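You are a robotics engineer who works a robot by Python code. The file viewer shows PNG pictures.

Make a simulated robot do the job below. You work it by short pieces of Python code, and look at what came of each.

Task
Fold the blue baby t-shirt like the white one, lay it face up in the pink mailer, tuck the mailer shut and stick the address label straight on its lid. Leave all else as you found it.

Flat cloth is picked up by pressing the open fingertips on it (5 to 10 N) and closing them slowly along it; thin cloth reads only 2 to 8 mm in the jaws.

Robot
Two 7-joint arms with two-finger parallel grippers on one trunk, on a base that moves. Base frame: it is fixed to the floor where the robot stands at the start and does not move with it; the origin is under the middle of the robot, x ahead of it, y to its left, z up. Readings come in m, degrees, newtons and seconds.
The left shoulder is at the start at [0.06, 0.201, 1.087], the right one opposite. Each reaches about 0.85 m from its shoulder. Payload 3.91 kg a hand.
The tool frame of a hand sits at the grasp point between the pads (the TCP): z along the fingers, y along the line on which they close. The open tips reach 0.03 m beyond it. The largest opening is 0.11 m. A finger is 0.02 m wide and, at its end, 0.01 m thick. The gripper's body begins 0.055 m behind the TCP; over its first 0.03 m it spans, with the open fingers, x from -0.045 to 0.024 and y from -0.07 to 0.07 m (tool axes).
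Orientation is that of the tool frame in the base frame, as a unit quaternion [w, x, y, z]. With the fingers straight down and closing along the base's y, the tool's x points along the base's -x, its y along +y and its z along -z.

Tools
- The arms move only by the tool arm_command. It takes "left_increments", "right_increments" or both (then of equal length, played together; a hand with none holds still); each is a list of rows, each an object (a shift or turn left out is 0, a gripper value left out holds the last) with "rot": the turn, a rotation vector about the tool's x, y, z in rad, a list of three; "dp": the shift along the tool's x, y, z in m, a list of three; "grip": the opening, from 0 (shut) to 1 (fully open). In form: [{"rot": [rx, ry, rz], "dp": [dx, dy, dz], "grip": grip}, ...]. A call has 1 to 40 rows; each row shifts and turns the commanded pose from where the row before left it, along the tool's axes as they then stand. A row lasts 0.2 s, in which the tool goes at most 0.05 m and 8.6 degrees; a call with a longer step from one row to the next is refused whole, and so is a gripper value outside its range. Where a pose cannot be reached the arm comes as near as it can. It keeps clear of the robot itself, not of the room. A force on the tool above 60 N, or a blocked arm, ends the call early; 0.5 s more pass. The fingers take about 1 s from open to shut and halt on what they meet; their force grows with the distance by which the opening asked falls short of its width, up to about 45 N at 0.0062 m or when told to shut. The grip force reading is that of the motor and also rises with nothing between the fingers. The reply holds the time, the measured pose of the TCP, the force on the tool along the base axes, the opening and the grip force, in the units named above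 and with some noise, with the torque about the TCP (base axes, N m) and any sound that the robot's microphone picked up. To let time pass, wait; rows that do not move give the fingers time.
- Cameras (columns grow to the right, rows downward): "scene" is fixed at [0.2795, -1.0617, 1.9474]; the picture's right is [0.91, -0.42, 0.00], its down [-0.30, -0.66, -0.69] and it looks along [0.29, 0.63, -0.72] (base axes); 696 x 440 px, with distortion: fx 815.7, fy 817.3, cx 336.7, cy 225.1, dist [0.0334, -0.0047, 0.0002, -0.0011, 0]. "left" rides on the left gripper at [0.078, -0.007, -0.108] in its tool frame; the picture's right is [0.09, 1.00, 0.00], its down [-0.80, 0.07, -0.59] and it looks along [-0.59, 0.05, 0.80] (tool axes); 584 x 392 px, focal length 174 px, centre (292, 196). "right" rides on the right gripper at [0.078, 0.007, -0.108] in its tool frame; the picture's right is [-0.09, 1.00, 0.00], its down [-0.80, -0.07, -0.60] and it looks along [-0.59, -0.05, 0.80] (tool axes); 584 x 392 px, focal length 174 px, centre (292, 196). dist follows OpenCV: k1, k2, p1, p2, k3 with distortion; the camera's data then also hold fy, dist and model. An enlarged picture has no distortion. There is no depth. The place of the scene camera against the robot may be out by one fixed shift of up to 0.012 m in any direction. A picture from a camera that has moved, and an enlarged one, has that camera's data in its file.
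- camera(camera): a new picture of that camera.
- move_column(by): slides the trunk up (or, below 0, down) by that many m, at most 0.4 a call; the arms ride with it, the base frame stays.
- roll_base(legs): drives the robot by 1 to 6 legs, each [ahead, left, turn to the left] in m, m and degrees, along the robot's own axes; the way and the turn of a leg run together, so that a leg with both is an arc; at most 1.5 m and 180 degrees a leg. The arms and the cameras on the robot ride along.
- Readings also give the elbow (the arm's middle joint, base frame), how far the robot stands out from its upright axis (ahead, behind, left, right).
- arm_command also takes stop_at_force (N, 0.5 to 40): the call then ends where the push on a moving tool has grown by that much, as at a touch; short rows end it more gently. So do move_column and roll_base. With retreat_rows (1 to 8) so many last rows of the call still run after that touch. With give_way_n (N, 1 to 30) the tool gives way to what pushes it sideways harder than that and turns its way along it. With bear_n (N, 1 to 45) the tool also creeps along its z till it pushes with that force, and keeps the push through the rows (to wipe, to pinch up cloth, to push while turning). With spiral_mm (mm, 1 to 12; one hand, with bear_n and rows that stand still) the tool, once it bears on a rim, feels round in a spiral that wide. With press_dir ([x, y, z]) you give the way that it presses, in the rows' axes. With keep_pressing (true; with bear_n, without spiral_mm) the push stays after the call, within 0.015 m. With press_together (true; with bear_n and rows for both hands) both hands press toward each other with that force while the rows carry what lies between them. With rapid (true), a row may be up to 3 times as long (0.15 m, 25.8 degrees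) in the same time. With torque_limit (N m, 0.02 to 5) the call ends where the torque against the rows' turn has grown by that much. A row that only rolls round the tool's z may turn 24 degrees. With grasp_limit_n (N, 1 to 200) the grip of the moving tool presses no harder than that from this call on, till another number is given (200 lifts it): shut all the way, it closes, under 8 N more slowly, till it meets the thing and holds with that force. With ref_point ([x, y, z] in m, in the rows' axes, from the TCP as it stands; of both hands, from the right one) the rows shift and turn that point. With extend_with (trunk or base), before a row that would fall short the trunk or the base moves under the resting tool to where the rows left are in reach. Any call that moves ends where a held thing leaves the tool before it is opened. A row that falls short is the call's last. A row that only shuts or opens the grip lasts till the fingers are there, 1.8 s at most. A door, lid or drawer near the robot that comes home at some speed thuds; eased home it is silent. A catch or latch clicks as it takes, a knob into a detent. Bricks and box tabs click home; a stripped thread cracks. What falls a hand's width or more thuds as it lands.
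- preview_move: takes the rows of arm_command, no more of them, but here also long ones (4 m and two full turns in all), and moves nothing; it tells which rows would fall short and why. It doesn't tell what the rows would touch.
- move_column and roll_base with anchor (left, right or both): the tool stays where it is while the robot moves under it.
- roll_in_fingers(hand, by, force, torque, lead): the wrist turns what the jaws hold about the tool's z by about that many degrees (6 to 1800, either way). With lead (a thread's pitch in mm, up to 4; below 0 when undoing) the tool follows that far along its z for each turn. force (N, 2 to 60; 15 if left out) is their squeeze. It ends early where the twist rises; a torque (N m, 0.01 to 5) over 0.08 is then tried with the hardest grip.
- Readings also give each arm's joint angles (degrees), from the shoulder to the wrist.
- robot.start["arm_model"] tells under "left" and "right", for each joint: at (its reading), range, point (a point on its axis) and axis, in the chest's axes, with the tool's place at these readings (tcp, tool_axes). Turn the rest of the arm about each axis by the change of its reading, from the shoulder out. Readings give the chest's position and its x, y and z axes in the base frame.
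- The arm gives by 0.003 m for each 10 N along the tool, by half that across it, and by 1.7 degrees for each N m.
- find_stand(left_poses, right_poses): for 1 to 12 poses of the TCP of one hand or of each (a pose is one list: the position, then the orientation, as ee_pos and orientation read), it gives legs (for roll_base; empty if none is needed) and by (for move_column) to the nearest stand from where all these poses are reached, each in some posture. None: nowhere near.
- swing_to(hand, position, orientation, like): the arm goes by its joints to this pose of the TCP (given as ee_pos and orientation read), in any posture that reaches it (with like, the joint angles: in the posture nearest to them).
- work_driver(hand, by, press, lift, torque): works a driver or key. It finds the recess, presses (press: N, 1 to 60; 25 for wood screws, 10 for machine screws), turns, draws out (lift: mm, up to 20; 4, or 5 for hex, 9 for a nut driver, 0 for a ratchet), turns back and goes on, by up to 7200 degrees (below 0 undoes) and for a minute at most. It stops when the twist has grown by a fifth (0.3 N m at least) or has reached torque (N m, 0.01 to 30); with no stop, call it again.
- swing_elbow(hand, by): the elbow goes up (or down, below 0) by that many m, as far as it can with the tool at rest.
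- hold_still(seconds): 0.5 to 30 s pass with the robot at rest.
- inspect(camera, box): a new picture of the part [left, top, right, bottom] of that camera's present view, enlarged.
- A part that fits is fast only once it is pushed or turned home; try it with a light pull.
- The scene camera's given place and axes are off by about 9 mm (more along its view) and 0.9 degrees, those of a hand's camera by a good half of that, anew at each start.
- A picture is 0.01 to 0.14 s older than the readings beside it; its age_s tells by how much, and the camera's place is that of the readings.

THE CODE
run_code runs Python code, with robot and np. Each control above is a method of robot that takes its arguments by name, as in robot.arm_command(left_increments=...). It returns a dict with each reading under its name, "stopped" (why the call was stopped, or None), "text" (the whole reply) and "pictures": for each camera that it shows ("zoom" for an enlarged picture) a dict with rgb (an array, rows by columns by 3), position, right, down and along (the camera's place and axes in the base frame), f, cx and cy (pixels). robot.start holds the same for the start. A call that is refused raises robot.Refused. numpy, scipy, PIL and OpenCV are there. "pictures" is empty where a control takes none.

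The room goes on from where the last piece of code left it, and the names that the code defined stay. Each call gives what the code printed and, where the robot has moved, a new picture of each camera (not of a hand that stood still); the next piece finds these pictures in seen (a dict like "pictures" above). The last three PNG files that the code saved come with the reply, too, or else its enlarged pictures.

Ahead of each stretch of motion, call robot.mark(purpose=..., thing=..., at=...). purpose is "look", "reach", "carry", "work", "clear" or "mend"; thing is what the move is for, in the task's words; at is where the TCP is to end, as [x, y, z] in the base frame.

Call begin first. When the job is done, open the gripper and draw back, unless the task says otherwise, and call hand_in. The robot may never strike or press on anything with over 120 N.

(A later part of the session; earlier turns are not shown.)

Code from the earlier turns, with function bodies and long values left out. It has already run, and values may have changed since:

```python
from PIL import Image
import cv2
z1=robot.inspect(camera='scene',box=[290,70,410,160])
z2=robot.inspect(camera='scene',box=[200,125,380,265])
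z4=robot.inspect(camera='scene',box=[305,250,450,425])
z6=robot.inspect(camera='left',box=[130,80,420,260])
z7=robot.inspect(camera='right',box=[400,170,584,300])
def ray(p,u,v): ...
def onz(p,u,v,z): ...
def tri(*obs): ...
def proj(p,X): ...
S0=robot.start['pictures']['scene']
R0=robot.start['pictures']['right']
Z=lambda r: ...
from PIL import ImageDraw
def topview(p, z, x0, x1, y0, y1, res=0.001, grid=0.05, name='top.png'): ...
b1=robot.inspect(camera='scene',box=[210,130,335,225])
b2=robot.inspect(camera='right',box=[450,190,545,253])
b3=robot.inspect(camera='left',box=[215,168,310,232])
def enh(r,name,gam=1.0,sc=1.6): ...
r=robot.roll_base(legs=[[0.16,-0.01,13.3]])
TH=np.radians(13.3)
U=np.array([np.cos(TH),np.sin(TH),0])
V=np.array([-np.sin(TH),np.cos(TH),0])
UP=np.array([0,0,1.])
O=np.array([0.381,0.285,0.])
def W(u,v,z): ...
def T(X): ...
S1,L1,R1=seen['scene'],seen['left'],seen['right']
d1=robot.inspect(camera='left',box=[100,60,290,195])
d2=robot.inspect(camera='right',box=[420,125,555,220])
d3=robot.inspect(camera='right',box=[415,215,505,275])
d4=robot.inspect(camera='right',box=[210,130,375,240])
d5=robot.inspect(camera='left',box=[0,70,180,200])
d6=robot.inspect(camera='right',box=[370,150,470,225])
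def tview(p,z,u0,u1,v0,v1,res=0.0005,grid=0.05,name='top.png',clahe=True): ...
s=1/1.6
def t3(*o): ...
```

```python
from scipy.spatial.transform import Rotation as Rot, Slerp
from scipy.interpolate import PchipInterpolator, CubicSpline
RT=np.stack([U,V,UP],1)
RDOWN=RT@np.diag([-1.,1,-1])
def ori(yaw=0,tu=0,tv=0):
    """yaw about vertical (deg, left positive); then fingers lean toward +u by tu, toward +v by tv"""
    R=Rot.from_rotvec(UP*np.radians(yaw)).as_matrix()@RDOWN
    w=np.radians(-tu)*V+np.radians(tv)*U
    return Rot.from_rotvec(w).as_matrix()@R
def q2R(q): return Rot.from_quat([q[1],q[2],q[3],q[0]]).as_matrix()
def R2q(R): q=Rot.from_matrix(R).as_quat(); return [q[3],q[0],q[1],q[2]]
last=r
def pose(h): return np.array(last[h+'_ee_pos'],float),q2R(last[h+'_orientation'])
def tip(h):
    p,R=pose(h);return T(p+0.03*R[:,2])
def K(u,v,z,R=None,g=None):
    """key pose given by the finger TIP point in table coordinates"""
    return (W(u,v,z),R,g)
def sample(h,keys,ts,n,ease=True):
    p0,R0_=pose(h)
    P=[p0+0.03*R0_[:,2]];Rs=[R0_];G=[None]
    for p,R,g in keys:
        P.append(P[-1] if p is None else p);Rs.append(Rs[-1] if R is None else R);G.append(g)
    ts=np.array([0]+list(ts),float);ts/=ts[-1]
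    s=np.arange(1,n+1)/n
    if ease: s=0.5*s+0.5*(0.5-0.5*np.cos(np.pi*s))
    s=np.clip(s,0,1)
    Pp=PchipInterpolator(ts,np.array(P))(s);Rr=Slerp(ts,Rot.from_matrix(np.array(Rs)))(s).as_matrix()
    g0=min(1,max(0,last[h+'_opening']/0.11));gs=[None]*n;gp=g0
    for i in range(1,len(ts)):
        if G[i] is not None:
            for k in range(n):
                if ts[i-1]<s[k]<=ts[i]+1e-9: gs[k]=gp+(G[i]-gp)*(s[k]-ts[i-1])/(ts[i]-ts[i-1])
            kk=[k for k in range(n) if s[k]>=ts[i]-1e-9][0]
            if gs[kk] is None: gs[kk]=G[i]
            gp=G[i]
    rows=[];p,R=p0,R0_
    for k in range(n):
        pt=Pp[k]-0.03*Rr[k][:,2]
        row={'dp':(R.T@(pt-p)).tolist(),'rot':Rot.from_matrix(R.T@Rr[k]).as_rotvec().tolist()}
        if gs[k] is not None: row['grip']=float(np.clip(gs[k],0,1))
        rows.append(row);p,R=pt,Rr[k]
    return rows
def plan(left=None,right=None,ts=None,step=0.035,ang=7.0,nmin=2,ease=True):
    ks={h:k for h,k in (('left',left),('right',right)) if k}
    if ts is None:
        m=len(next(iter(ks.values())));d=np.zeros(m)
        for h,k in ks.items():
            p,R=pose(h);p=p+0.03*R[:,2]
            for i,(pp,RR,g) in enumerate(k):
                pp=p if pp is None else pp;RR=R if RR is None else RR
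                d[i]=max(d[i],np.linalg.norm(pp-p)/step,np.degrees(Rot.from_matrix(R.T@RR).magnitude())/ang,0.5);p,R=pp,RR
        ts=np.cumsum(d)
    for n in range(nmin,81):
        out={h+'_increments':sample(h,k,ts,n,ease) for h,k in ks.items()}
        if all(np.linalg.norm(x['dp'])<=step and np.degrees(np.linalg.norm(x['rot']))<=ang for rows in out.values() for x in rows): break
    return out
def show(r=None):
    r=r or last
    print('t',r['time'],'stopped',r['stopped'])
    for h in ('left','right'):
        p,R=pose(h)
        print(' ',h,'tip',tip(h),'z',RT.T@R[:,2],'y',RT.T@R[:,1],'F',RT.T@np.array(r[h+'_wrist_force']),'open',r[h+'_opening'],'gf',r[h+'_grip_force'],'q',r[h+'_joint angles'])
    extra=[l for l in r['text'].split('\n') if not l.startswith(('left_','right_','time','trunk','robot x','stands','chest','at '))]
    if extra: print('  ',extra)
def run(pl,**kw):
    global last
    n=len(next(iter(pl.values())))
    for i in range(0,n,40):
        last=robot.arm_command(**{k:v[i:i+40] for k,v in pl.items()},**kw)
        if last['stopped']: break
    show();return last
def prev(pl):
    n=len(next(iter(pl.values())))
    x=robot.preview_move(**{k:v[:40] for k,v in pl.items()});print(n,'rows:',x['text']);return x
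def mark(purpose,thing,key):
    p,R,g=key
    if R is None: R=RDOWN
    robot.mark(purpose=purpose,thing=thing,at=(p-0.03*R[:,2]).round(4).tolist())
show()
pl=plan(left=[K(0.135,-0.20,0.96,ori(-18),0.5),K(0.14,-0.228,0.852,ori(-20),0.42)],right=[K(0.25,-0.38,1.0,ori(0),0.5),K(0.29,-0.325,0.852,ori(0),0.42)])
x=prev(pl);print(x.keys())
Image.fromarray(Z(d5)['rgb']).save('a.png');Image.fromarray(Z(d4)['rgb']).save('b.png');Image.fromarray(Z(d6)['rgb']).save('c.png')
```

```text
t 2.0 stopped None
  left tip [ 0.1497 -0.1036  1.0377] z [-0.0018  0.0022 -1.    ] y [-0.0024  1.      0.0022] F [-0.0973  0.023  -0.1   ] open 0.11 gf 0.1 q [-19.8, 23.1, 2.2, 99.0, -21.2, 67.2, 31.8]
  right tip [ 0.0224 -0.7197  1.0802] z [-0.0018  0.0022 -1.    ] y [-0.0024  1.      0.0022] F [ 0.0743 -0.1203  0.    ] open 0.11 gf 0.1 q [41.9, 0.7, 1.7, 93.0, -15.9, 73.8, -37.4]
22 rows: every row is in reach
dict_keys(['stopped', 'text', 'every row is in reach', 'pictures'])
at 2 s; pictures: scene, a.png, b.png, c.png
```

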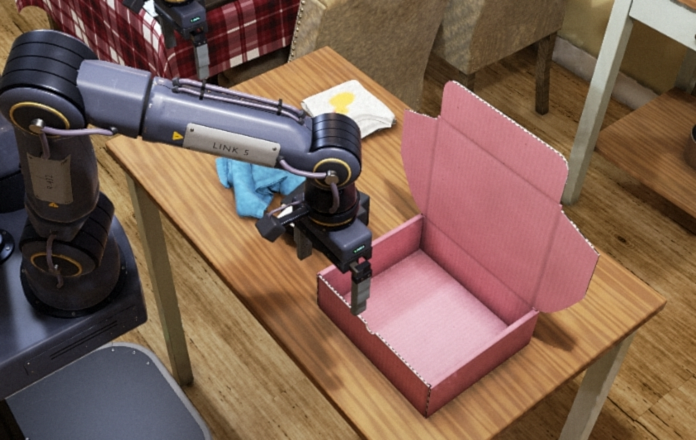

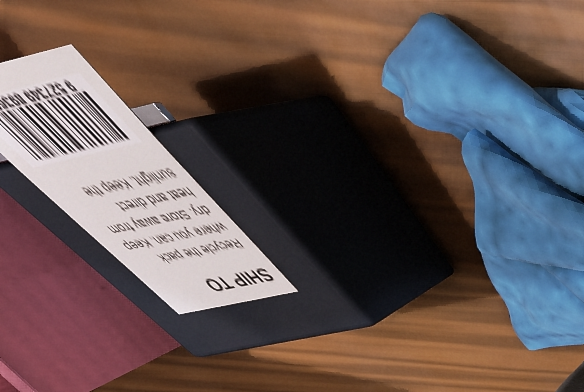

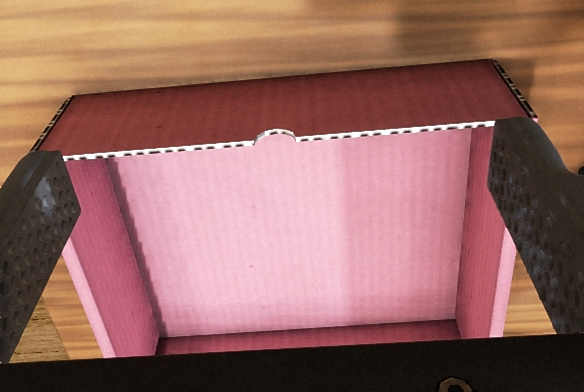

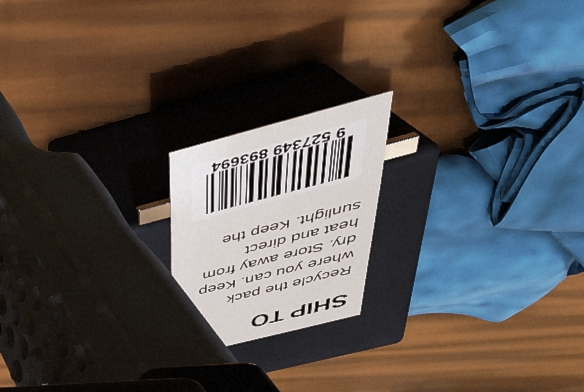

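```python
from scipy.optimize import least_squares
CAL={'scene':np.zeros(6),'left':np.zeros(6),'right':np.zeros(6)}
def cal(p,cam,c=None):
    c=CAL[cam] if c is None else c
    M=np.stack([p['right'],p['down'],p['along']],1)
    M2=M@Rot.from_rotvec(c[:3]).as_matrix()
    q=dict(p);q['right'],q['down'],q['along']=M2.T;q['position']=np.array(p['position'])+M@c[3:]
    return q
OBS=[]  # name, cam, pic, u, v, sigma px
def ob(name,*l,sig=1.5):
    for cam,p,u,v in l: OBS.append((name,cam,p,u,v,sig))
s=1/1.6
ob('labA',('scene',Z(z2),307,290),('right',Z(z7),178,195),('left',Z(z6),17,299),('left',Z(d5),72,44),('right',Z(d6),393,91),('right',Z(d2),149*s,281*s))
ob('labB',('scene',Z(z2),416,352),('right',Z(d6),169,152))
ob('labC',('scene',Z(z2),435,175),('right',Z(z7),190,262),('left',Z(d5),298,292),('right',Z(d6),360,315))
ob('labD',('scene',Z(z2),543,231),('left',Z(d5),180,314))
ob('mFLb',('scene',Z(z4),197,138),('right',Z(d4),493,60),sig=2)
ob('mFRb',('scene',Z(z4),470,424),('right',Z(d4),74,96),sig=2)
ob('notchL',('scene',Z(z4),319,184),('right',Z(d4),296,139),sig=2)
ob('notchR',('scene',Z(z4),343,208),('right',Z(d4),255,143),sig=2)
ob('slL',('left',Z(d1),706*s,265*s),('right',Z(d2),781*s,208*s),('right',Z(b2),866*s,126*s),('left',Z(b3),816*s,195*s),('scene',Z(b1),135*s,213*s),sig=2)
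ob('slR',('left',Z(d1),484*s,160*s),('right',Z(d2),577*s,143*s),('right',Z(b2),550*s,105*s),('left',Z(b3),462*s,130*s),('scene',Z(b1),204*s,432*s),sig=3)
ob('hemtop',('right',Z(d2),277*s,452*s),('right',Z(b2),243*s,476*s),('scene',Z(b1),669*s,342*s),sig=3)
ob('tNL',('left',L1,379,9),('left',Z(z6),535,55),('scene',S0,106,143),sig=2)
ob('tNR',('right',R1,181,120),('right',R0,259,222),sig=1.5)
ob('tFL',('scene',S0,327,46),('right',Z(z7),461,297),('right',Z(d3),905*s,456*s),sig=3)
ob('tFR',('scene',S0,667,301),sig=1)
ob('wcol',('scene',Z(z1),378,357),('right',Z(d3),163*s,209*s),('right',Z(z7),216,277),sig=3)
ONT=['tNL','tNR','tFL','tFR','mFLb','mFRb']
ZT=[0.85,0.02]
def BA(verbose=True):
    global PT,ZTAB
    names=sorted({o[0] for o in OBS});cams=['scene','left','right']
    X0=[]
    for n in names:
        oo=[(cal(o[2],o[1]),o[3],o[4]) for o in OBS if o[0]==n]
        X0.append(tri(*oo)[0] if len(oo)>1 else onz(*oo[0],0.85))
    x0=np.concatenate([np.concatenate([CAL[c] for c in cams]),[ZT[0]],np.ravel(X0)])
    def f(x):
        C={c:x[6*i:6*i+6] for i,c in enumerate(cams)};X={n:x[19+3*i:22+3*i] for i,n in enumerate(names)}
        res=[]
        for n,cam,p,u,v,sg in OBS:
            q=cal(p,cam,C[cam]);dist=np.linalg.norm(X[n]-q['position'])
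            sg2=np.hypot(sg,p['f']*np.hypot(0.0008/dist,0.001 if cam!='scene' else 0))
            res+=list((proj(q,X[n])[0]-[u,v])/sg2)
        for c in cams:
            k=1 if c=='scene' else 0.55
            res+=list(C[c][:3]/np.radians(0.6*k))+list(C[c][3:]/(0.008 if c=='scene' else 0.003))
        res+=[(X[n][2]-x[18])/0.001 for n in ONT if n in X]+[(x[18]-ZT[0])/ZT[1]]
        return np.array(res)
    so=least_squares(f,x0,loss='soft_l1',x_scale=0.01)
    for i,c in enumerate(cams): CAL[c]=so.x[6*i:6*i+6]
    PT={n:so.x[19+3*i:22+3*i] for i,n in enumerate(names)};ZTAB=so.x[18]
    if verbose:
        for c in cams: print(c,np.degrees(CAL[c][:3]),CAL[c][3:])
        print('table z',ZTAB)
        rr=so.fun[:2*len(OBS)].reshape(-1,2)
        for n in names: print(n,T(PT[n]),[round(float(np.linalg.norm(rr[i])),1) for i,o in enumerate(OBS) if o[0]==n])
BA()
```

```text
scene [-0.1231 -0.1091 -0.8824] [0.0021 0.0034 0.0017]
left [ 0.3487 -0.0779 -0.2569] [-0.0004  0.0001 -0.0007]
right [-0.164   0.1465 -0.4095] [-0.0001 -0.0021 -0.0015]
table z 0.8426063986615737
hemtop [ 0.2143 -0.3365  0.8812] [0.3, 0.1, 0.2]
labA [ 0.1175 -0.4455  0.9197] [0.3, 0.2, 34.8, 0.5, 0.2, 0.2]
labB [ 0.1385 -0.5186  0.9182] [0.1, 0.0]
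labC [ 0.2282 -0.4144  0.92  ] [0.2, 0.7, 0.2, 0.3]
labD [ 0.2493 -0.4881  0.9202] [0.4, 0.4]
mFLb [ 0.0939 -0.5964  0.8427] [1.0, 0.8]
mFRb [ 0.097  -0.8676  0.8425] [0.2, 0.3]
notchL [ 0.0938 -0.7221  0.9291] [0.1, 0.1]
notchR [ 0.095  -0.744   0.9277] [0.2, 0.2]
slL [ 0.1448 -0.185   0.8532] [0.4, 0.2, 0.7, 0.7, 0.2]
slR [ 0.1182 -0.2621  0.8477] [0.1, 0.5, 0.4, 0.5, 0.4]
tFL [0.5651 0.0102 0.8425] [0.4, 0.8, 0.3]
tFR [ 0.5777 -0.9464  0.8426] [0.0]
tNL [-0.0039 -0.0011  0.8427] [0.6, 0.4, 0.1]
tNR [ 0.0093 -0.9438  0.8425] [0.6, 2.6]
wcol [ 0.4013 -0.3102  0.8499] [0.6, 0.1, 0.9]
at 2 s; pictures: none, as the robot has not moved
```

```python
OBS[:]=[o for o in OBS if not(o[0]=='labA' and o[3]==17)]
BA(False);print(ZTAB)
for n,(u,v) in dict(farR=(375,585),slL=(706,265),slR=(484,160)).items(): print(n,T(onz(cal(Z(d1),'left'),u*s,v*s,0.849)))
for n,(u,v) in dict(farR=(982,312),farL=(800,155)).items(): print(n,T(onz(cal(Z(b1),'scene'),u*s,v*s,0.849)))
kl=K(0.132,-0.222,0.905,ori(-20),0.45);kr=K(0.285,-0.33,0.93,ori(0),0.45)
mark('reach','blue baby t-shirt',kl)
pl=plan(left=[K(0.135,-0.19,0.98,ori(-15),0.55),kl],right=[K(0.24,-0.39,1.01,ori(0),0.55),kr])
run(pl);
```

```text
0.8429430589655483
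farR [ 0.3077 -0.3547  0.849 ]
slL [ 0.1471 -0.1858  0.849 ]
slR [ 0.1195 -0.2618  0.849 ]
farR [ 0.3076 -0.3476  0.849 ]
farL [ 0.3057 -0.2679  0.849 ]
t 6.9 stopped None
  left tip [ 0.132  -0.2213  0.9051] z [ 0.0006  0.0019 -1.    ] y [0.3412 0.94   0.002 ] F [-0.023  -0.0973  0.    ] open 0.051 gf 0.0 q [-27.6, 44.7, 4.8, 102.1, -28.3, 47.7, 33.1]
  right tip [ 0.2843 -0.3296  0.93  ] z [-0.0042 -0.0015 -1.    ] y [ 0.0015  1.     -0.0015] F [0.  0.  0.3] open 0.051 gf 0.1 q [-2.8, 50.6, 16.8, 74.8, -35.9, 66.1, 32.3]
   ["left joints allow a turn about the tool's z of: [230.0, -210.0]", "right joints allow a turn about the tool's z of: [190.0, -220.0]"]
at 7 s; pictures: scene, right, left
```

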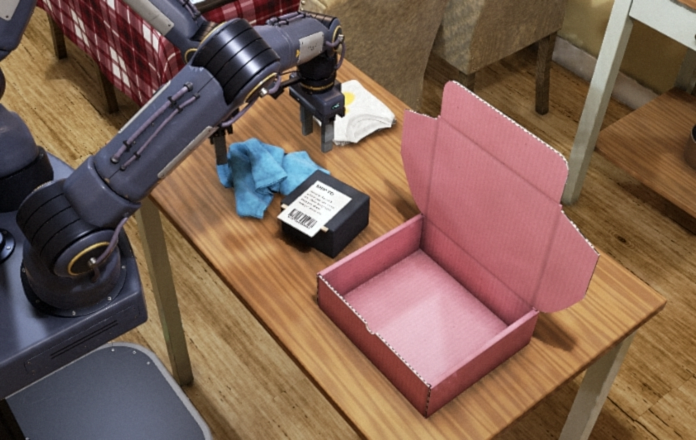

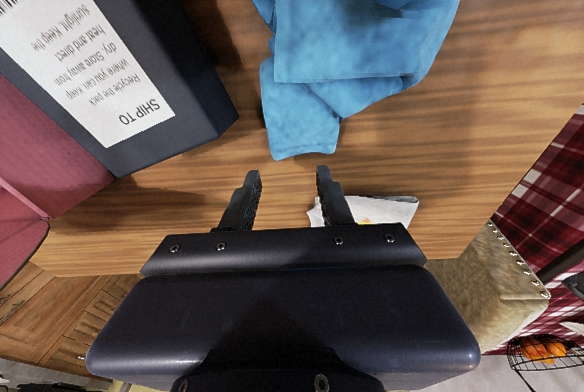

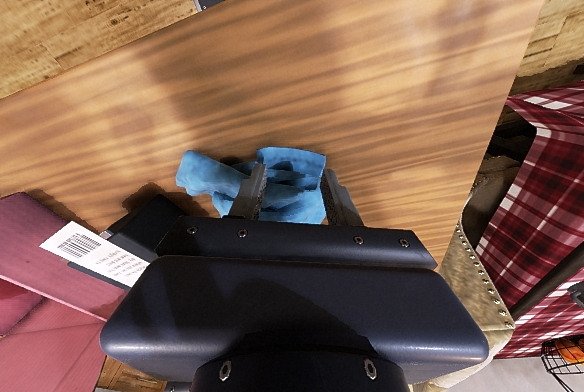

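```python
def foot(p,cam,u,v,z,R,op,name,sc=1.6,extra=None):
    q=cal(p,cam);im=np.ascontiguousarray(p['rgb'])
    lab=cv2.cvtColor(im,cv2.COLOR_RGB2LAB);lab[...,0]=cv2.createCLAHE(2.0,(3,3)).apply(lab[...,0]);im=cv2.cvtColor(lab,cv2.COLOR_LAB2RGB)
    I=Image.fromarray(cv2.resize(im,None,fx=sc,fy=sc,interpolation=cv2.INTER_CUBIC));D=ImageDraw.Draw(I)
    c=W(u,v,z)
    for sg in (-1,1):
        P=[c+R[:,0]*a+R[:,1]*sg*(op/2+b) for a,b in [(-.01,0),(.01,0),(.01,.01),(-.01,.01),(-.01,0)]]
        D.line([tuple(x) for x in proj(q,P)*sc],fill=(255,0,0),width=1)
    I.save(name)
e1=robot.inspect(camera='left',box=[225,125,345,205])
e2=robot.inspect(camera='right',box=[205,40,400,170])
e3=robot.inspect(camera='right',box=[60,0,260,190])
foot(Z(e1),'left',0.137,-0.228,0.847,ori(-20),0.045,'a.png')
foot(Z(e2),'right',0.283,-0.33,0.847,ori(0),0.05,'b.png')
Image.fromarray(Z(e3)['rgb']).save('c.png')
```

```text
at 7 s; pictures: a.png, b.png, c.png
```

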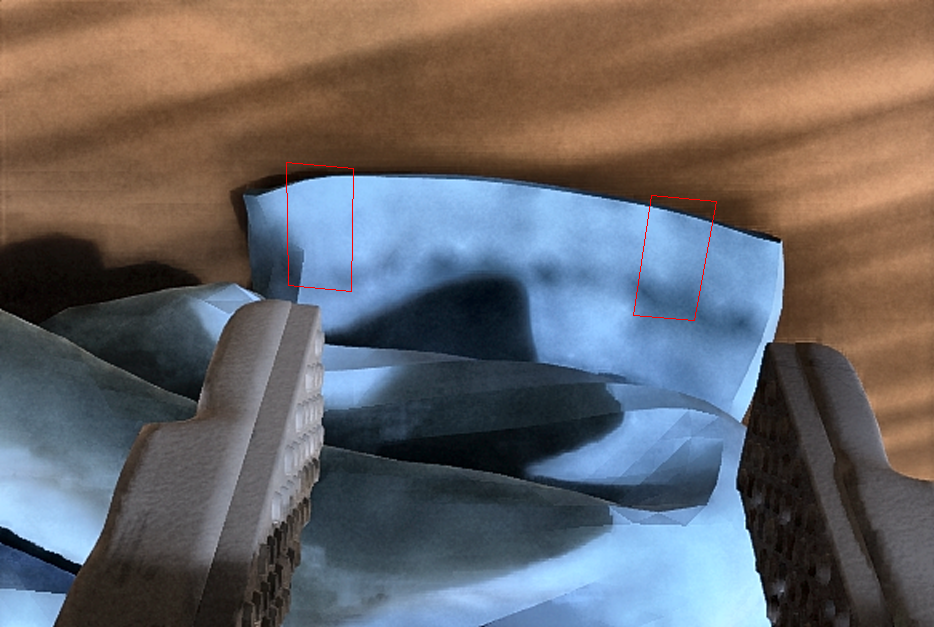

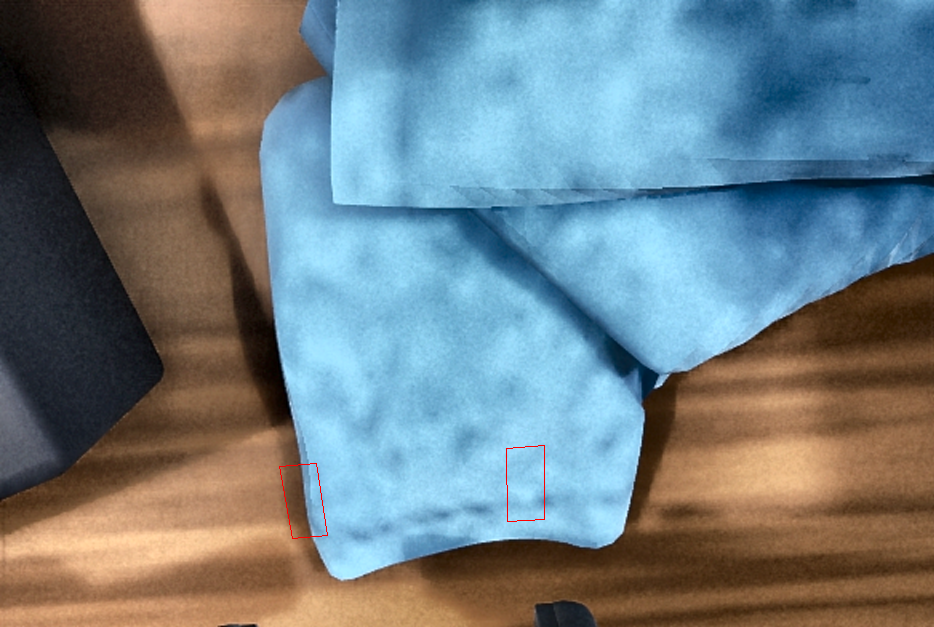

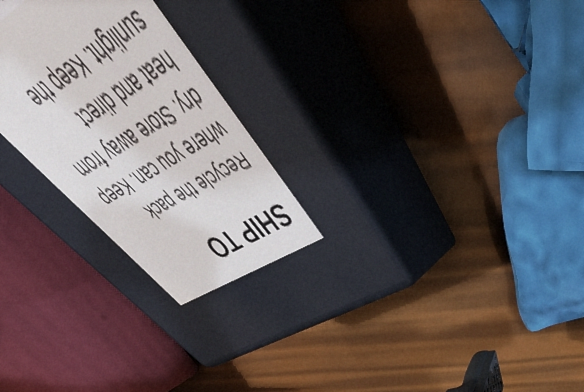

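```python
kl=K(0.137,-0.231,0.852,ori(-21),0.41);kr=K(0.28,-0.327,0.852,ori(0),0.45)
mark('reach','blue baby t-shirt',kl)
run(plan(left=[kl],right=[kr],step=0.025))
def pinch(hands,n=7,force=7,g1=0.0):
    pl={}
    for h in hands:
        g0=last[h+'_opening']/0.11
        pl[h+'_increments']=[{}]+[{'grip':float(g)} for g in np.linspace(g0,g1,n+1)[1:]]+[{}]
    return run(pl,bear_n=force)
pinch(['left','right']);
```

```text
t 8.4 stopped None
  left tip [ 0.1373 -0.2315  0.8554] z [ 0.0028 -0.0113 -0.9999] y [ 0.3599  0.9329 -0.0096] F [-1.1943  2.3374  9.9   ] open 0.0449 gf 0.1 q [-27.3, 52.1, 3.1, 100.9, -30.5, 41.0, 33.7]
  right tip [ 0.2807 -0.3265  0.8545] z [ 0.0084  0.003  -1.    ] y [-0.0005  1.      0.003 ] F [0.4017 0.8299 6.9   ] open 0.0481 gf 0.2 q [-0.9, 57.1, 14.9, 77.9, -39.8, 56.2, 35.2]
   ["left joints allow a turn about the tool's z of: [230.0, -210.0]", "right joints allow a turn about the tool's z of: [190.0, -220.0]"]
t 17.8 stopped None
  left tip [ 0.1371 -0.2322  0.8542] z [ 0.0021 -0.0069 -1.    ] y [ 0.3581  0.9337 -0.0057] F [-0.2353 -0.5609  7.3   ] open 0.002 gf 44.6 q [-27.6, 52.3, 2.8, 100.8, -30.4, 41.0, 34.0]
  right tip [ 0.2808 -0.3265  0.8545] z [ 0.0027  0.0057 -1.    ] y [0.0015 1.     0.0057] F [0.0637 0.7042 6.8   ] open 0.0035 gf 45.0 q [-1.0, 57.2, 14.9, 77.6, -39.4, 56.5, 34.9]
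   ["left joints allow a turn about the tool's z of: [230.0, -210.0]", "right joints allow a turn about the tool's z of: [190.0, -220.0]"]
at 18 s; pictures: scene, right, left
```

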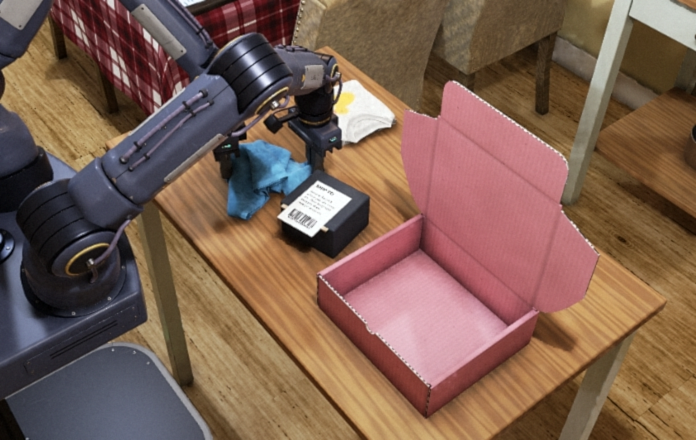

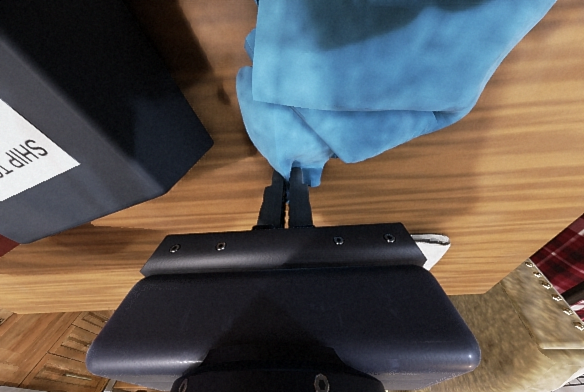

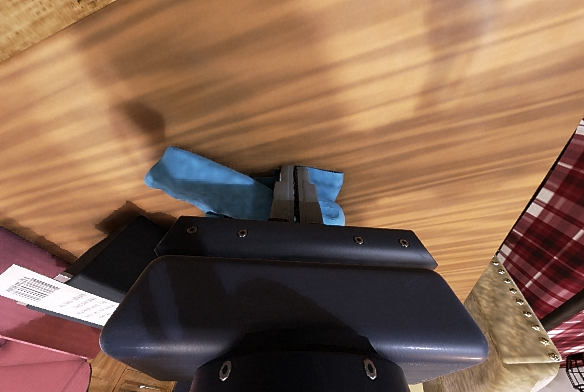

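```python
ZT[:]=[0.851,0.002];BA(False);print(ZTAB)
kl=K(0.19,-0.045,1.19,ori(-90));kr=K(0.19,-0.325,1.19,ori(-90))
pl=plan(left=[K(0.11,-0.205,0.95,ori(-25)),K(0.12,-0.13,1.09,ori(-50)),kl],right=[K(0.29,-0.325,0.96,ori(-15)),K(0.28,-0.33,1.10,ori(-48)),kr],step=0.03,ang=6)
x=prev(pl)
if 'every row' in x['text']:
    mark('work','blue baby t-shirt',kl);run(pl)
```

```text
0.8490549396402332
21 rows: every row is in reach
t 23.2 stopped None
  left tip [ 0.19   -0.0456  1.1895] z [ 0.0019  0.004  -1.    ] y [ 1.     -0.0055  0.0019] F [ 0.2459 -0.2637 -0.4   ] open 0.002 gf 45.0 q [-8.1, 21.6, 17.1, 70.6, -24.9, 96.8, -67.1]
  right tip [ 0.189  -0.3235  1.187 ] z [ 0.0022 -0.0059 -1.    ] y [1.     0.0061 0.0021] F [ 0.1203  0.0743 -0.2   ] open 0.0035 gf 45.1 q [-24.8, 25.3, 3.2, 69.0, -19.5, 95.2, 117.4]
   ["left joints allow a turn about the tool's z of: [110.0, -250.0]", "right joints allow a turn about the tool's z of: [60.0, -310.0]"]
at 23 s; pictures: scene, right, left
```

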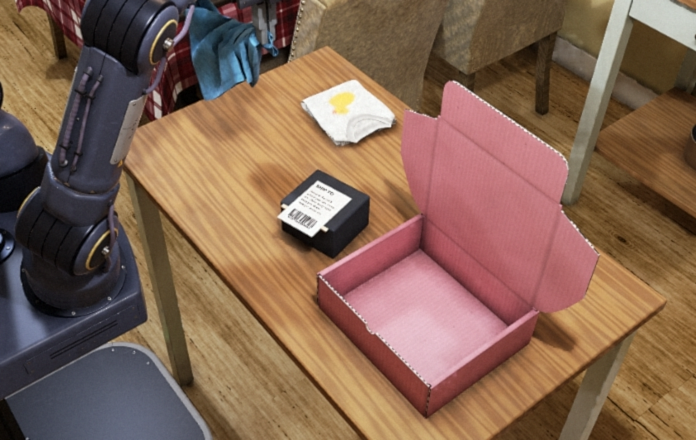

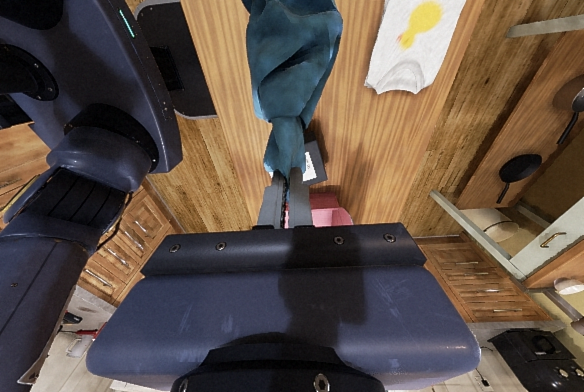

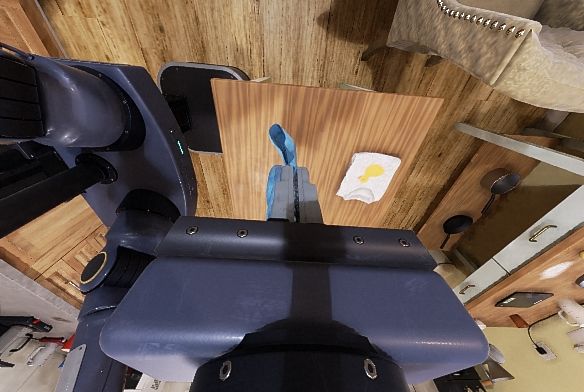

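```python
f1=robot.inspect(camera='scene',box=[150,0,310,110])
f2=robot.inspect(camera='right',box=[180,0,420,190])
f3=robot.inspect(camera='left',box=[220,110,410,235])
enh(f1,'a.png');enh(f2,'b.png');enh(f3,'c.png')
print(proj(cal(seen['scene'],'scene'),[W(*tip('left')),W(*tip('right')),W(0.19,-0.185,1.19),W(0.19,-0.185,1.1),W(0.19,-0.185,1.0),W(0.19,-0.185,0.9)]))
```

```text
[[177.233  -31.5834]
 [263.4888  41.1023]
 [218.4216   1.9971]
 [223.4116  46.8883]
 [228.4229  92.1827]
 [232.9531 133.3185]]
at 23 s; pictures: a.png, b.png, c.png
```

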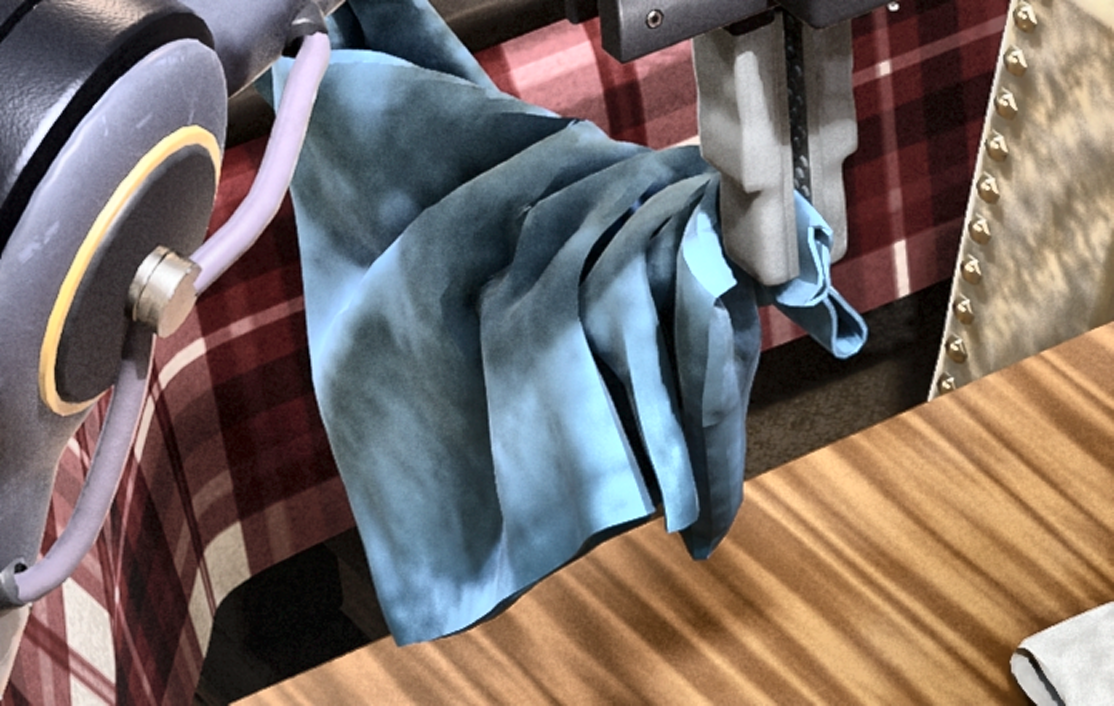

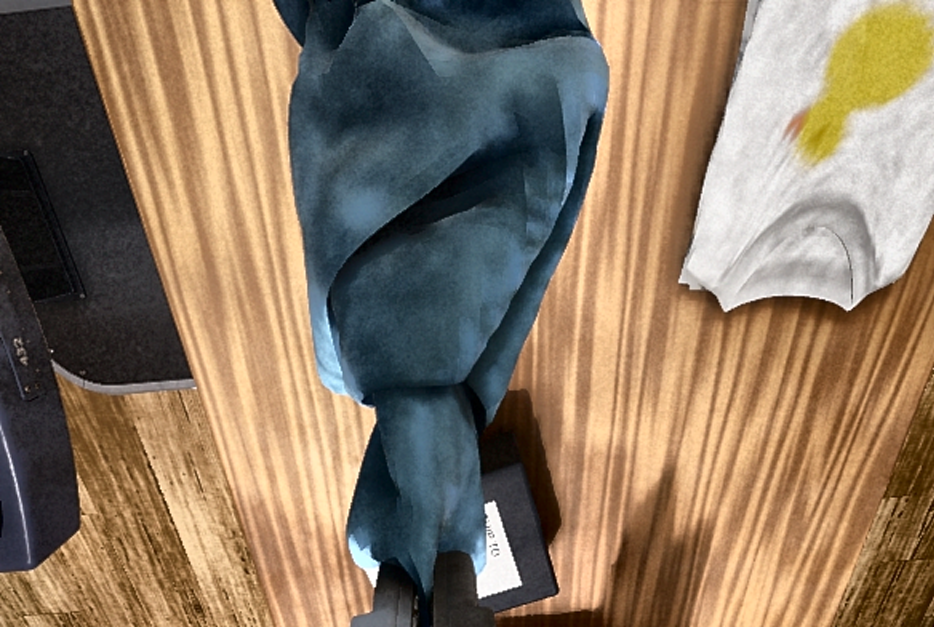

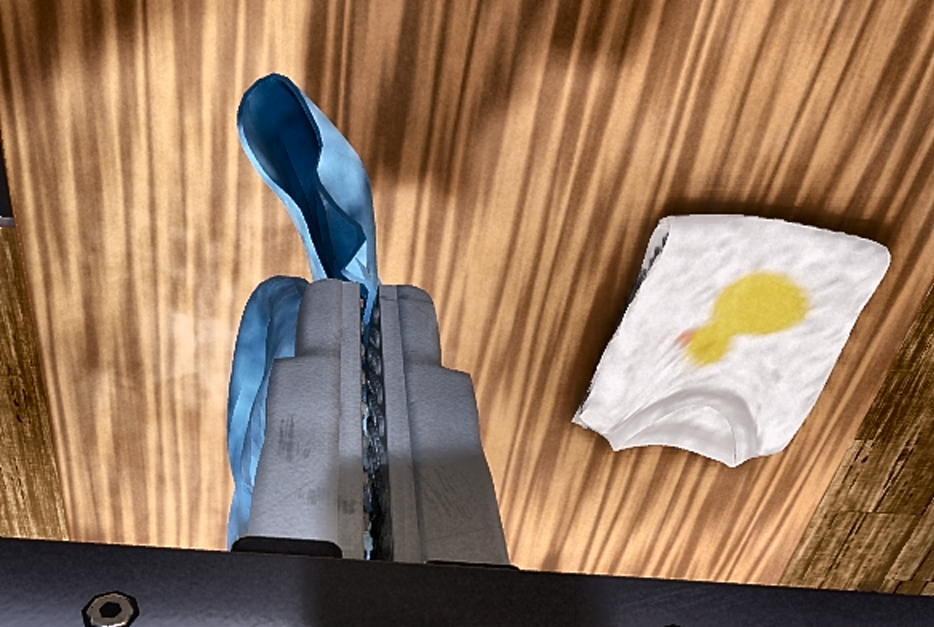

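```python
kl=K(0.24,-0.02,0.865,ori(-90));kr=K(0.24,-0.32,0.865,ori(-90))
pl=plan(left=[K(0.09,-0.025,1.03),K(0.16,-0.02,0.92),kl],right=[K(0.09,-0.32,1.03),K(0.16,-0.32,0.92),kr],step=0.03,ang=6)
x=prev(pl)
if 'every row' in x['text']:
    mark('mend','blue baby t-shirt',kl);run(pl)
```

```text
20 rows: every row is in reach
t 27.8 stopped None
  left tip [ 0.2388 -0.0194  0.8646] z [-0.0025  0.0031 -1.    ] y [ 1.      0.0061 -0.0025] F [ 0.0973 -0.023  -0.1   ] open 0.002 gf 45.0 q [3.7, 45.8, 7.1, 90.5, -34.1, 49.8, -64.7]
  right tip [ 0.2397 -0.3204  0.8643] z [ 0.0028 -0.0003 -1.    ] y [1.     0.0004 0.0028] F [-0.5149  0.43    0.1   ] open 0.0035 gf 45.0 q [-12.7, 50.7, -1.1, 88.2, -25.7, 48.1, 120.5]
   ["left joints allow a turn about the tool's z of: [120.0, -300.0]", "right joints allow a turn about the tool's z of: [110.0, -320.0]"]
at 28 s; pictures: scene, right, left
```

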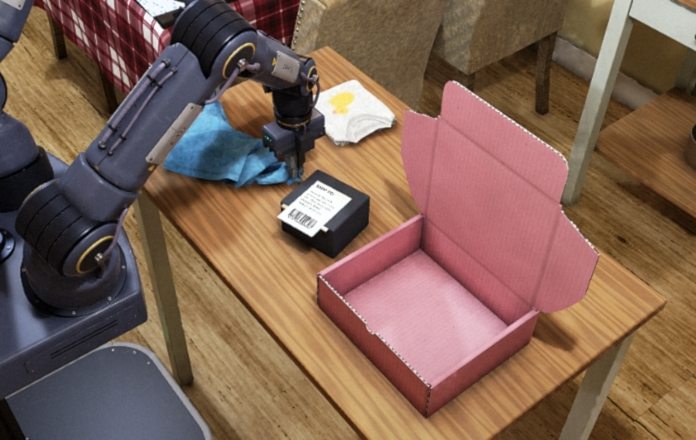

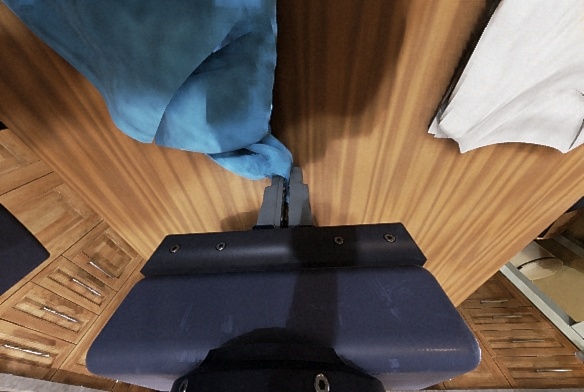

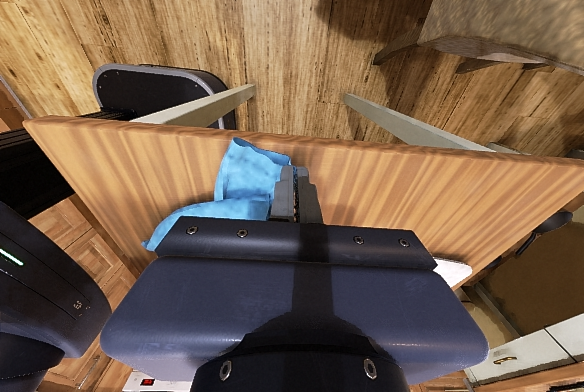

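```python
g1=robot.inspect(camera='scene',box=[155,90,315,205])
g2=robot.inspect(camera='right',box=[20,0,320,200])
enh(g1,'a.png');enh(g2,'b.png')
tview(cal(Z(g1),'scene'),0.856,-0.02,0.34,-0.40,0.04,res=0.0005,name='c.png');
```

```text
at 28 s; pictures: a.png, b.png, c.png
```

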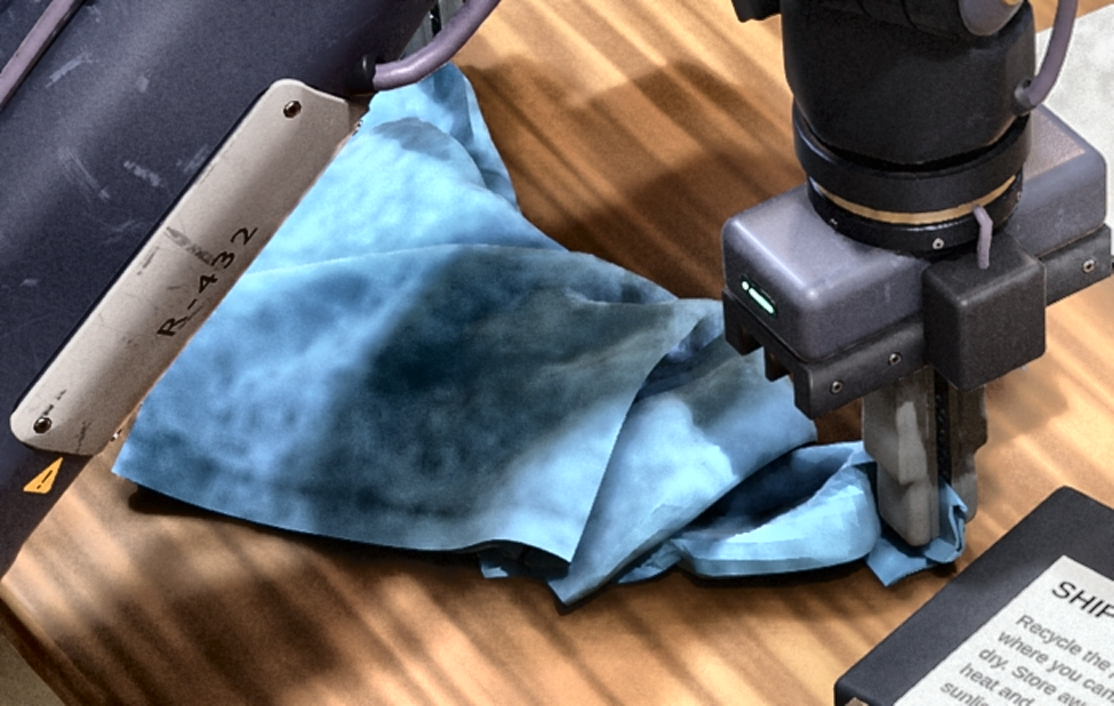

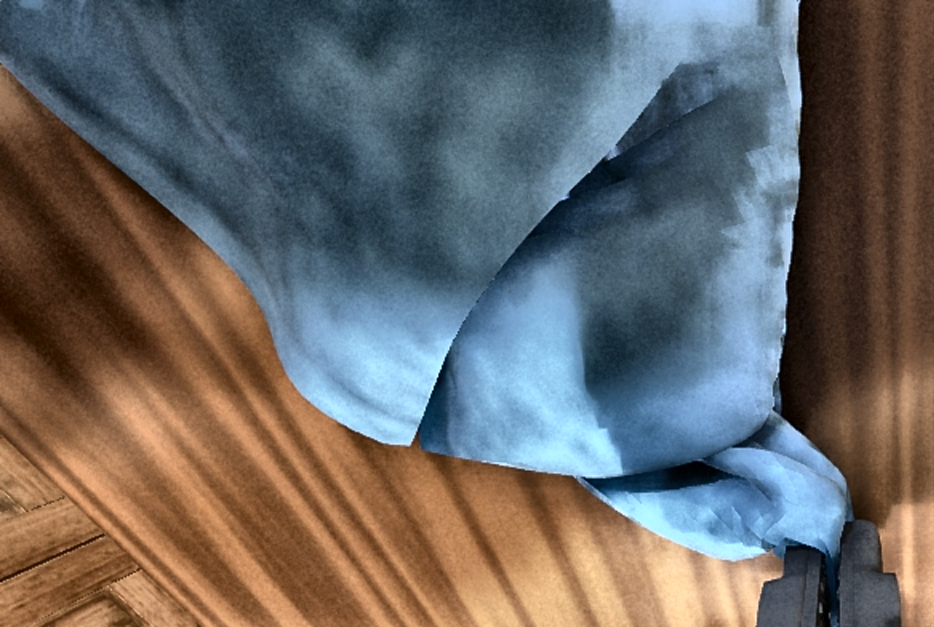

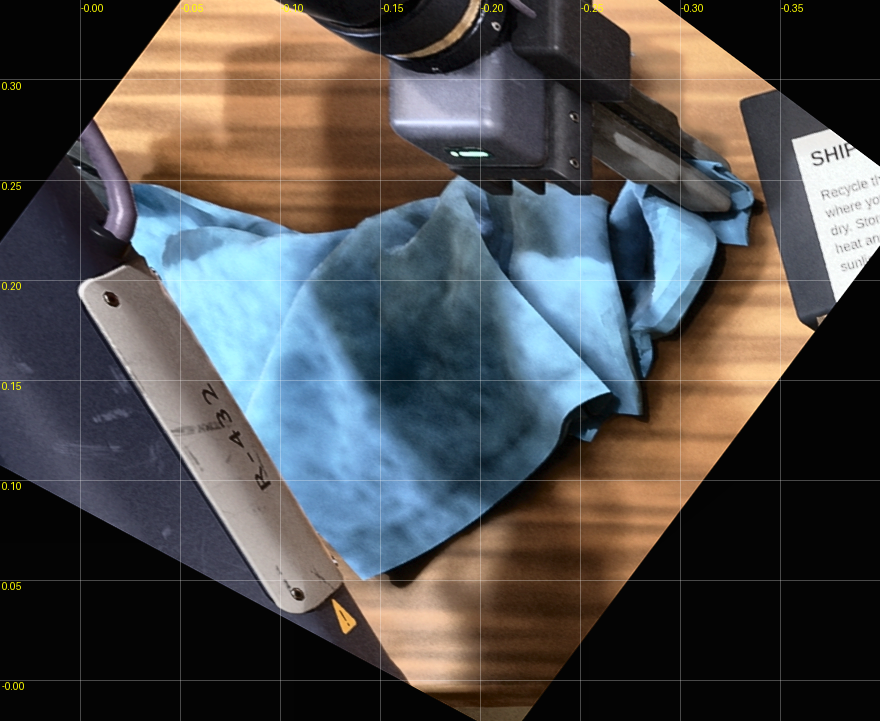

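```python
g3=robot.inspect(camera='scene',box=[205,140,305,200])
im=Z(g3)['rgb'].astype(float)/255
Image.fromarray(cv2.resize((np.clip(im**0.6,0,1)*255).astype(np.uint8),None,fx=1.7,fy=1.7,interpolation=cv2.INTER_CUBIC)).save('a.png')
g4=robot.inspect(camera='left',box=[120,120,320,260]);enh(g4,'b.png')
print(T(onz(cal(Z(g1),'scene'),113*s,473*s,0.86)))
```

```text
[ 0.0485 -0.147   0.86  ]
at 28 s; pictures: a.png, b.png
```

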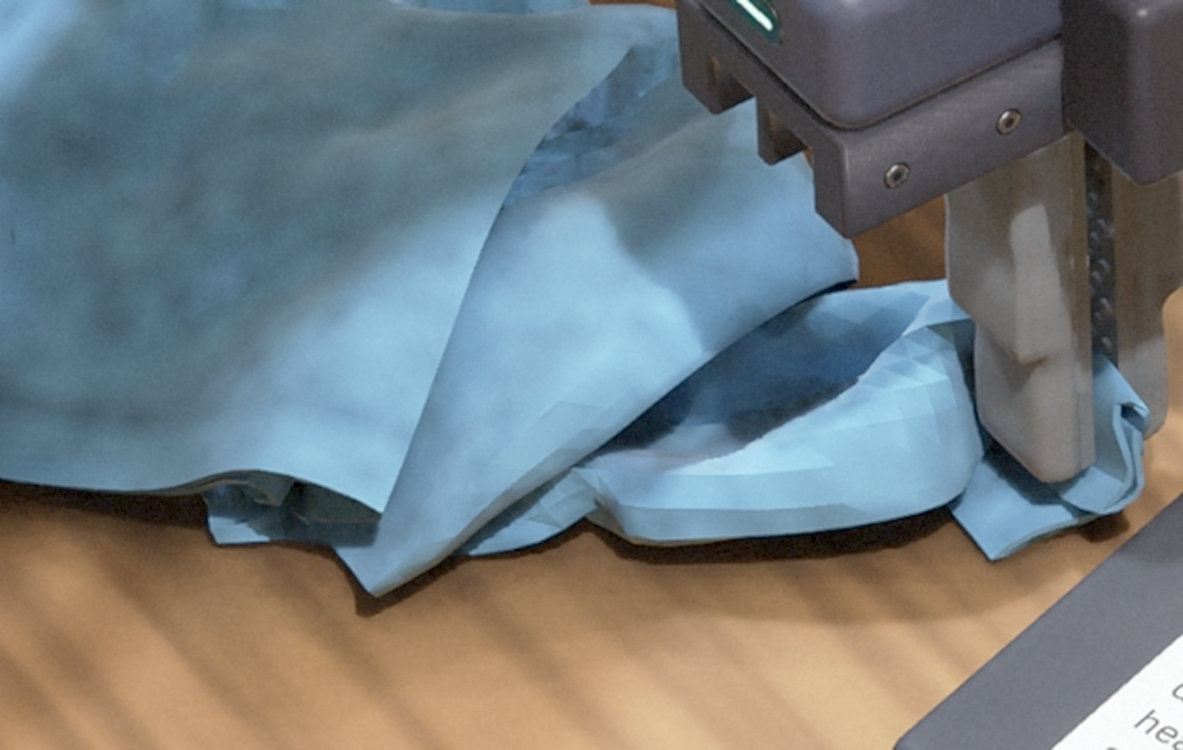

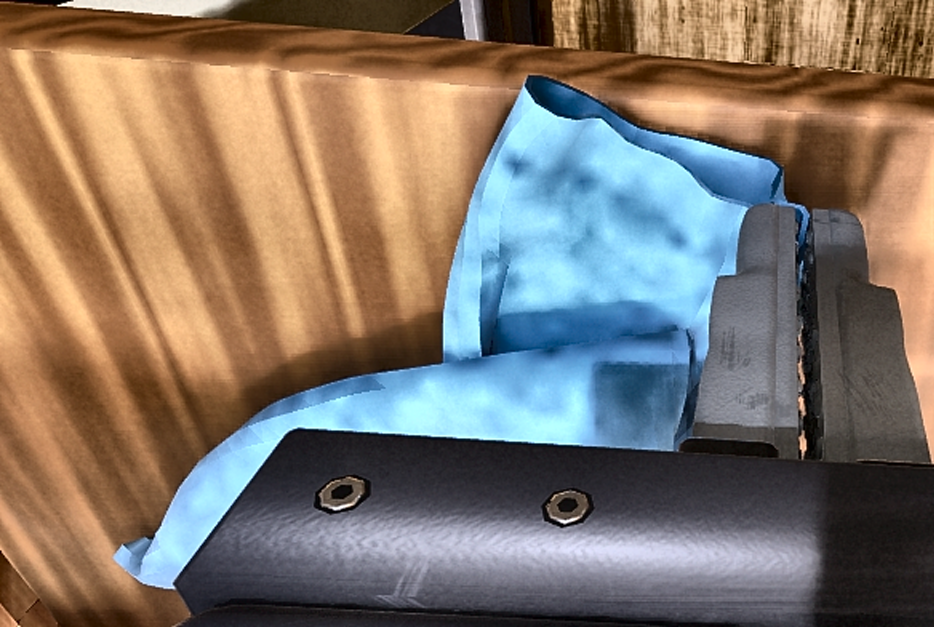

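```python
mark('clear','blue baby t-shirt',K(0.24,-0.02,0.865))
run({'left_increments':[{'grip':0.25}],'right_increments':[{'grip':0.25}]})
kl=K(0.075,-0.125,0.92,ori(-52),0.45);kr=K(0.155,-0.305,0.96,ori(-45),0.4)
pl=plan(left=[K(0.235,-0.015,0.92,ori(-88),0.3),kl],right=[K(0.24,-0.32,0.925,ori(-88),0.3),kr],step=0.03)
x=prev(pl)
if 'every row' in x['text']:
    mark('reach','blue baby t-shirt',kl);run(pl)
```

```text
t 28.8 stopped None
  left tip [ 0.2381 -0.0196  0.8648] z [-0.0053  0.0034 -1.    ] y [ 1.      0.0061 -0.0053] F [ 0.1946 -0.046  -0.2   ] open 0.0279 gf 0.1 q [3.7, 45.8, 7.2, 90.6, -34.0, 49.9, -64.7]
  right tip [ 0.2391 -0.3203  0.8649] z [ 0.0012 -0.0016 -1.    ] y [1.     0.0004 0.0012] F [-0.315  -0.0283  0.1   ] open 0.0276 gf 0.0 q [-12.8, 50.6, -1.2, 88.3, -25.7, 48.2, 120.5]
   ["left joints allow a turn about the tool's z of: [120.0, -300.0]", "right joints allow a turn about the tool's z of: [110.0, -320.0]"]
13 rows: every row is in reach
t 32.1 stopped None
  left tip [ 0.0751 -0.1247  0.9204] z [ 0.0012 -0.0055 -1.    ] y [ 0.7901  0.6129 -0.0024] F [ 0.0743 -0.1203 -0.2   ] open 0.0499 gf 0.0 q [-21.8, 28.5, 1.5, 121.3, -29.1, 41.9, -5.3]
  right tip [ 0.156  -0.3048  0.9603] z [-0.0017  0.001  -1.    ] y [ 0.7069  0.7073 -0.0005] F [-0.1203 -0.0743 -0.2   ] open 0.0436 gf 0.2 q [-12.1, 33.0, 11.7, 102.8, -30.1, 56.8, 86.9]
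   ["left joints allow a turn about the tool's z of: [200.0, -260.0]", "right joints allow a turn about the tool's z of: [160.0, -290.0]"]
at 32 s; pictures: scene, right, left
```

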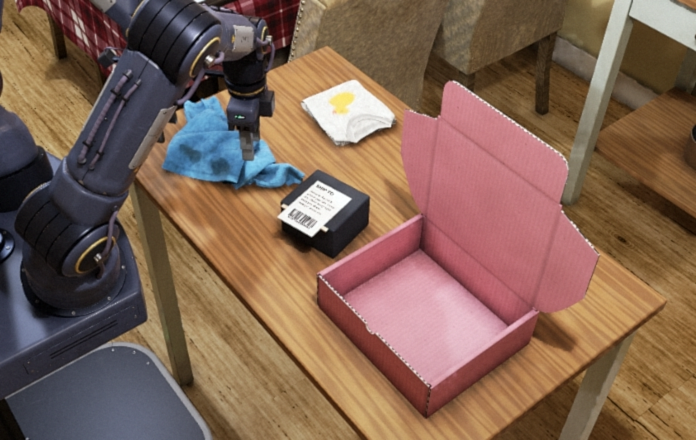

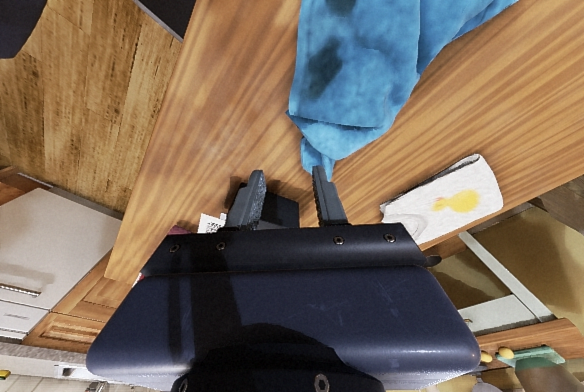

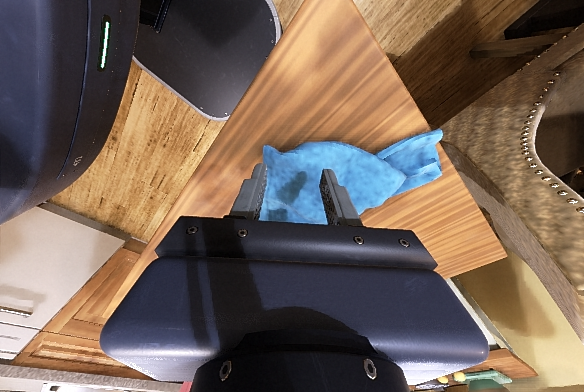

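```python
h1=robot.inspect(camera='left',box=[235,115,385,225])
h2=robot.inspect(camera='right',box=[255,60,415,185])
h3=robot.inspect(camera='scene',box=[155,90,315,205])
foot(Z(h1),'left',0.07,-0.148,0.855,ori(-52),0.045,'a.png')
foot(Z(h2),'right',0.142,-0.272,0.855,ori(-45),0.04,'b.png')
enh(h3,'c.png')
```

```text
at 32 s; pictures: a.png, b.png, c.png
```

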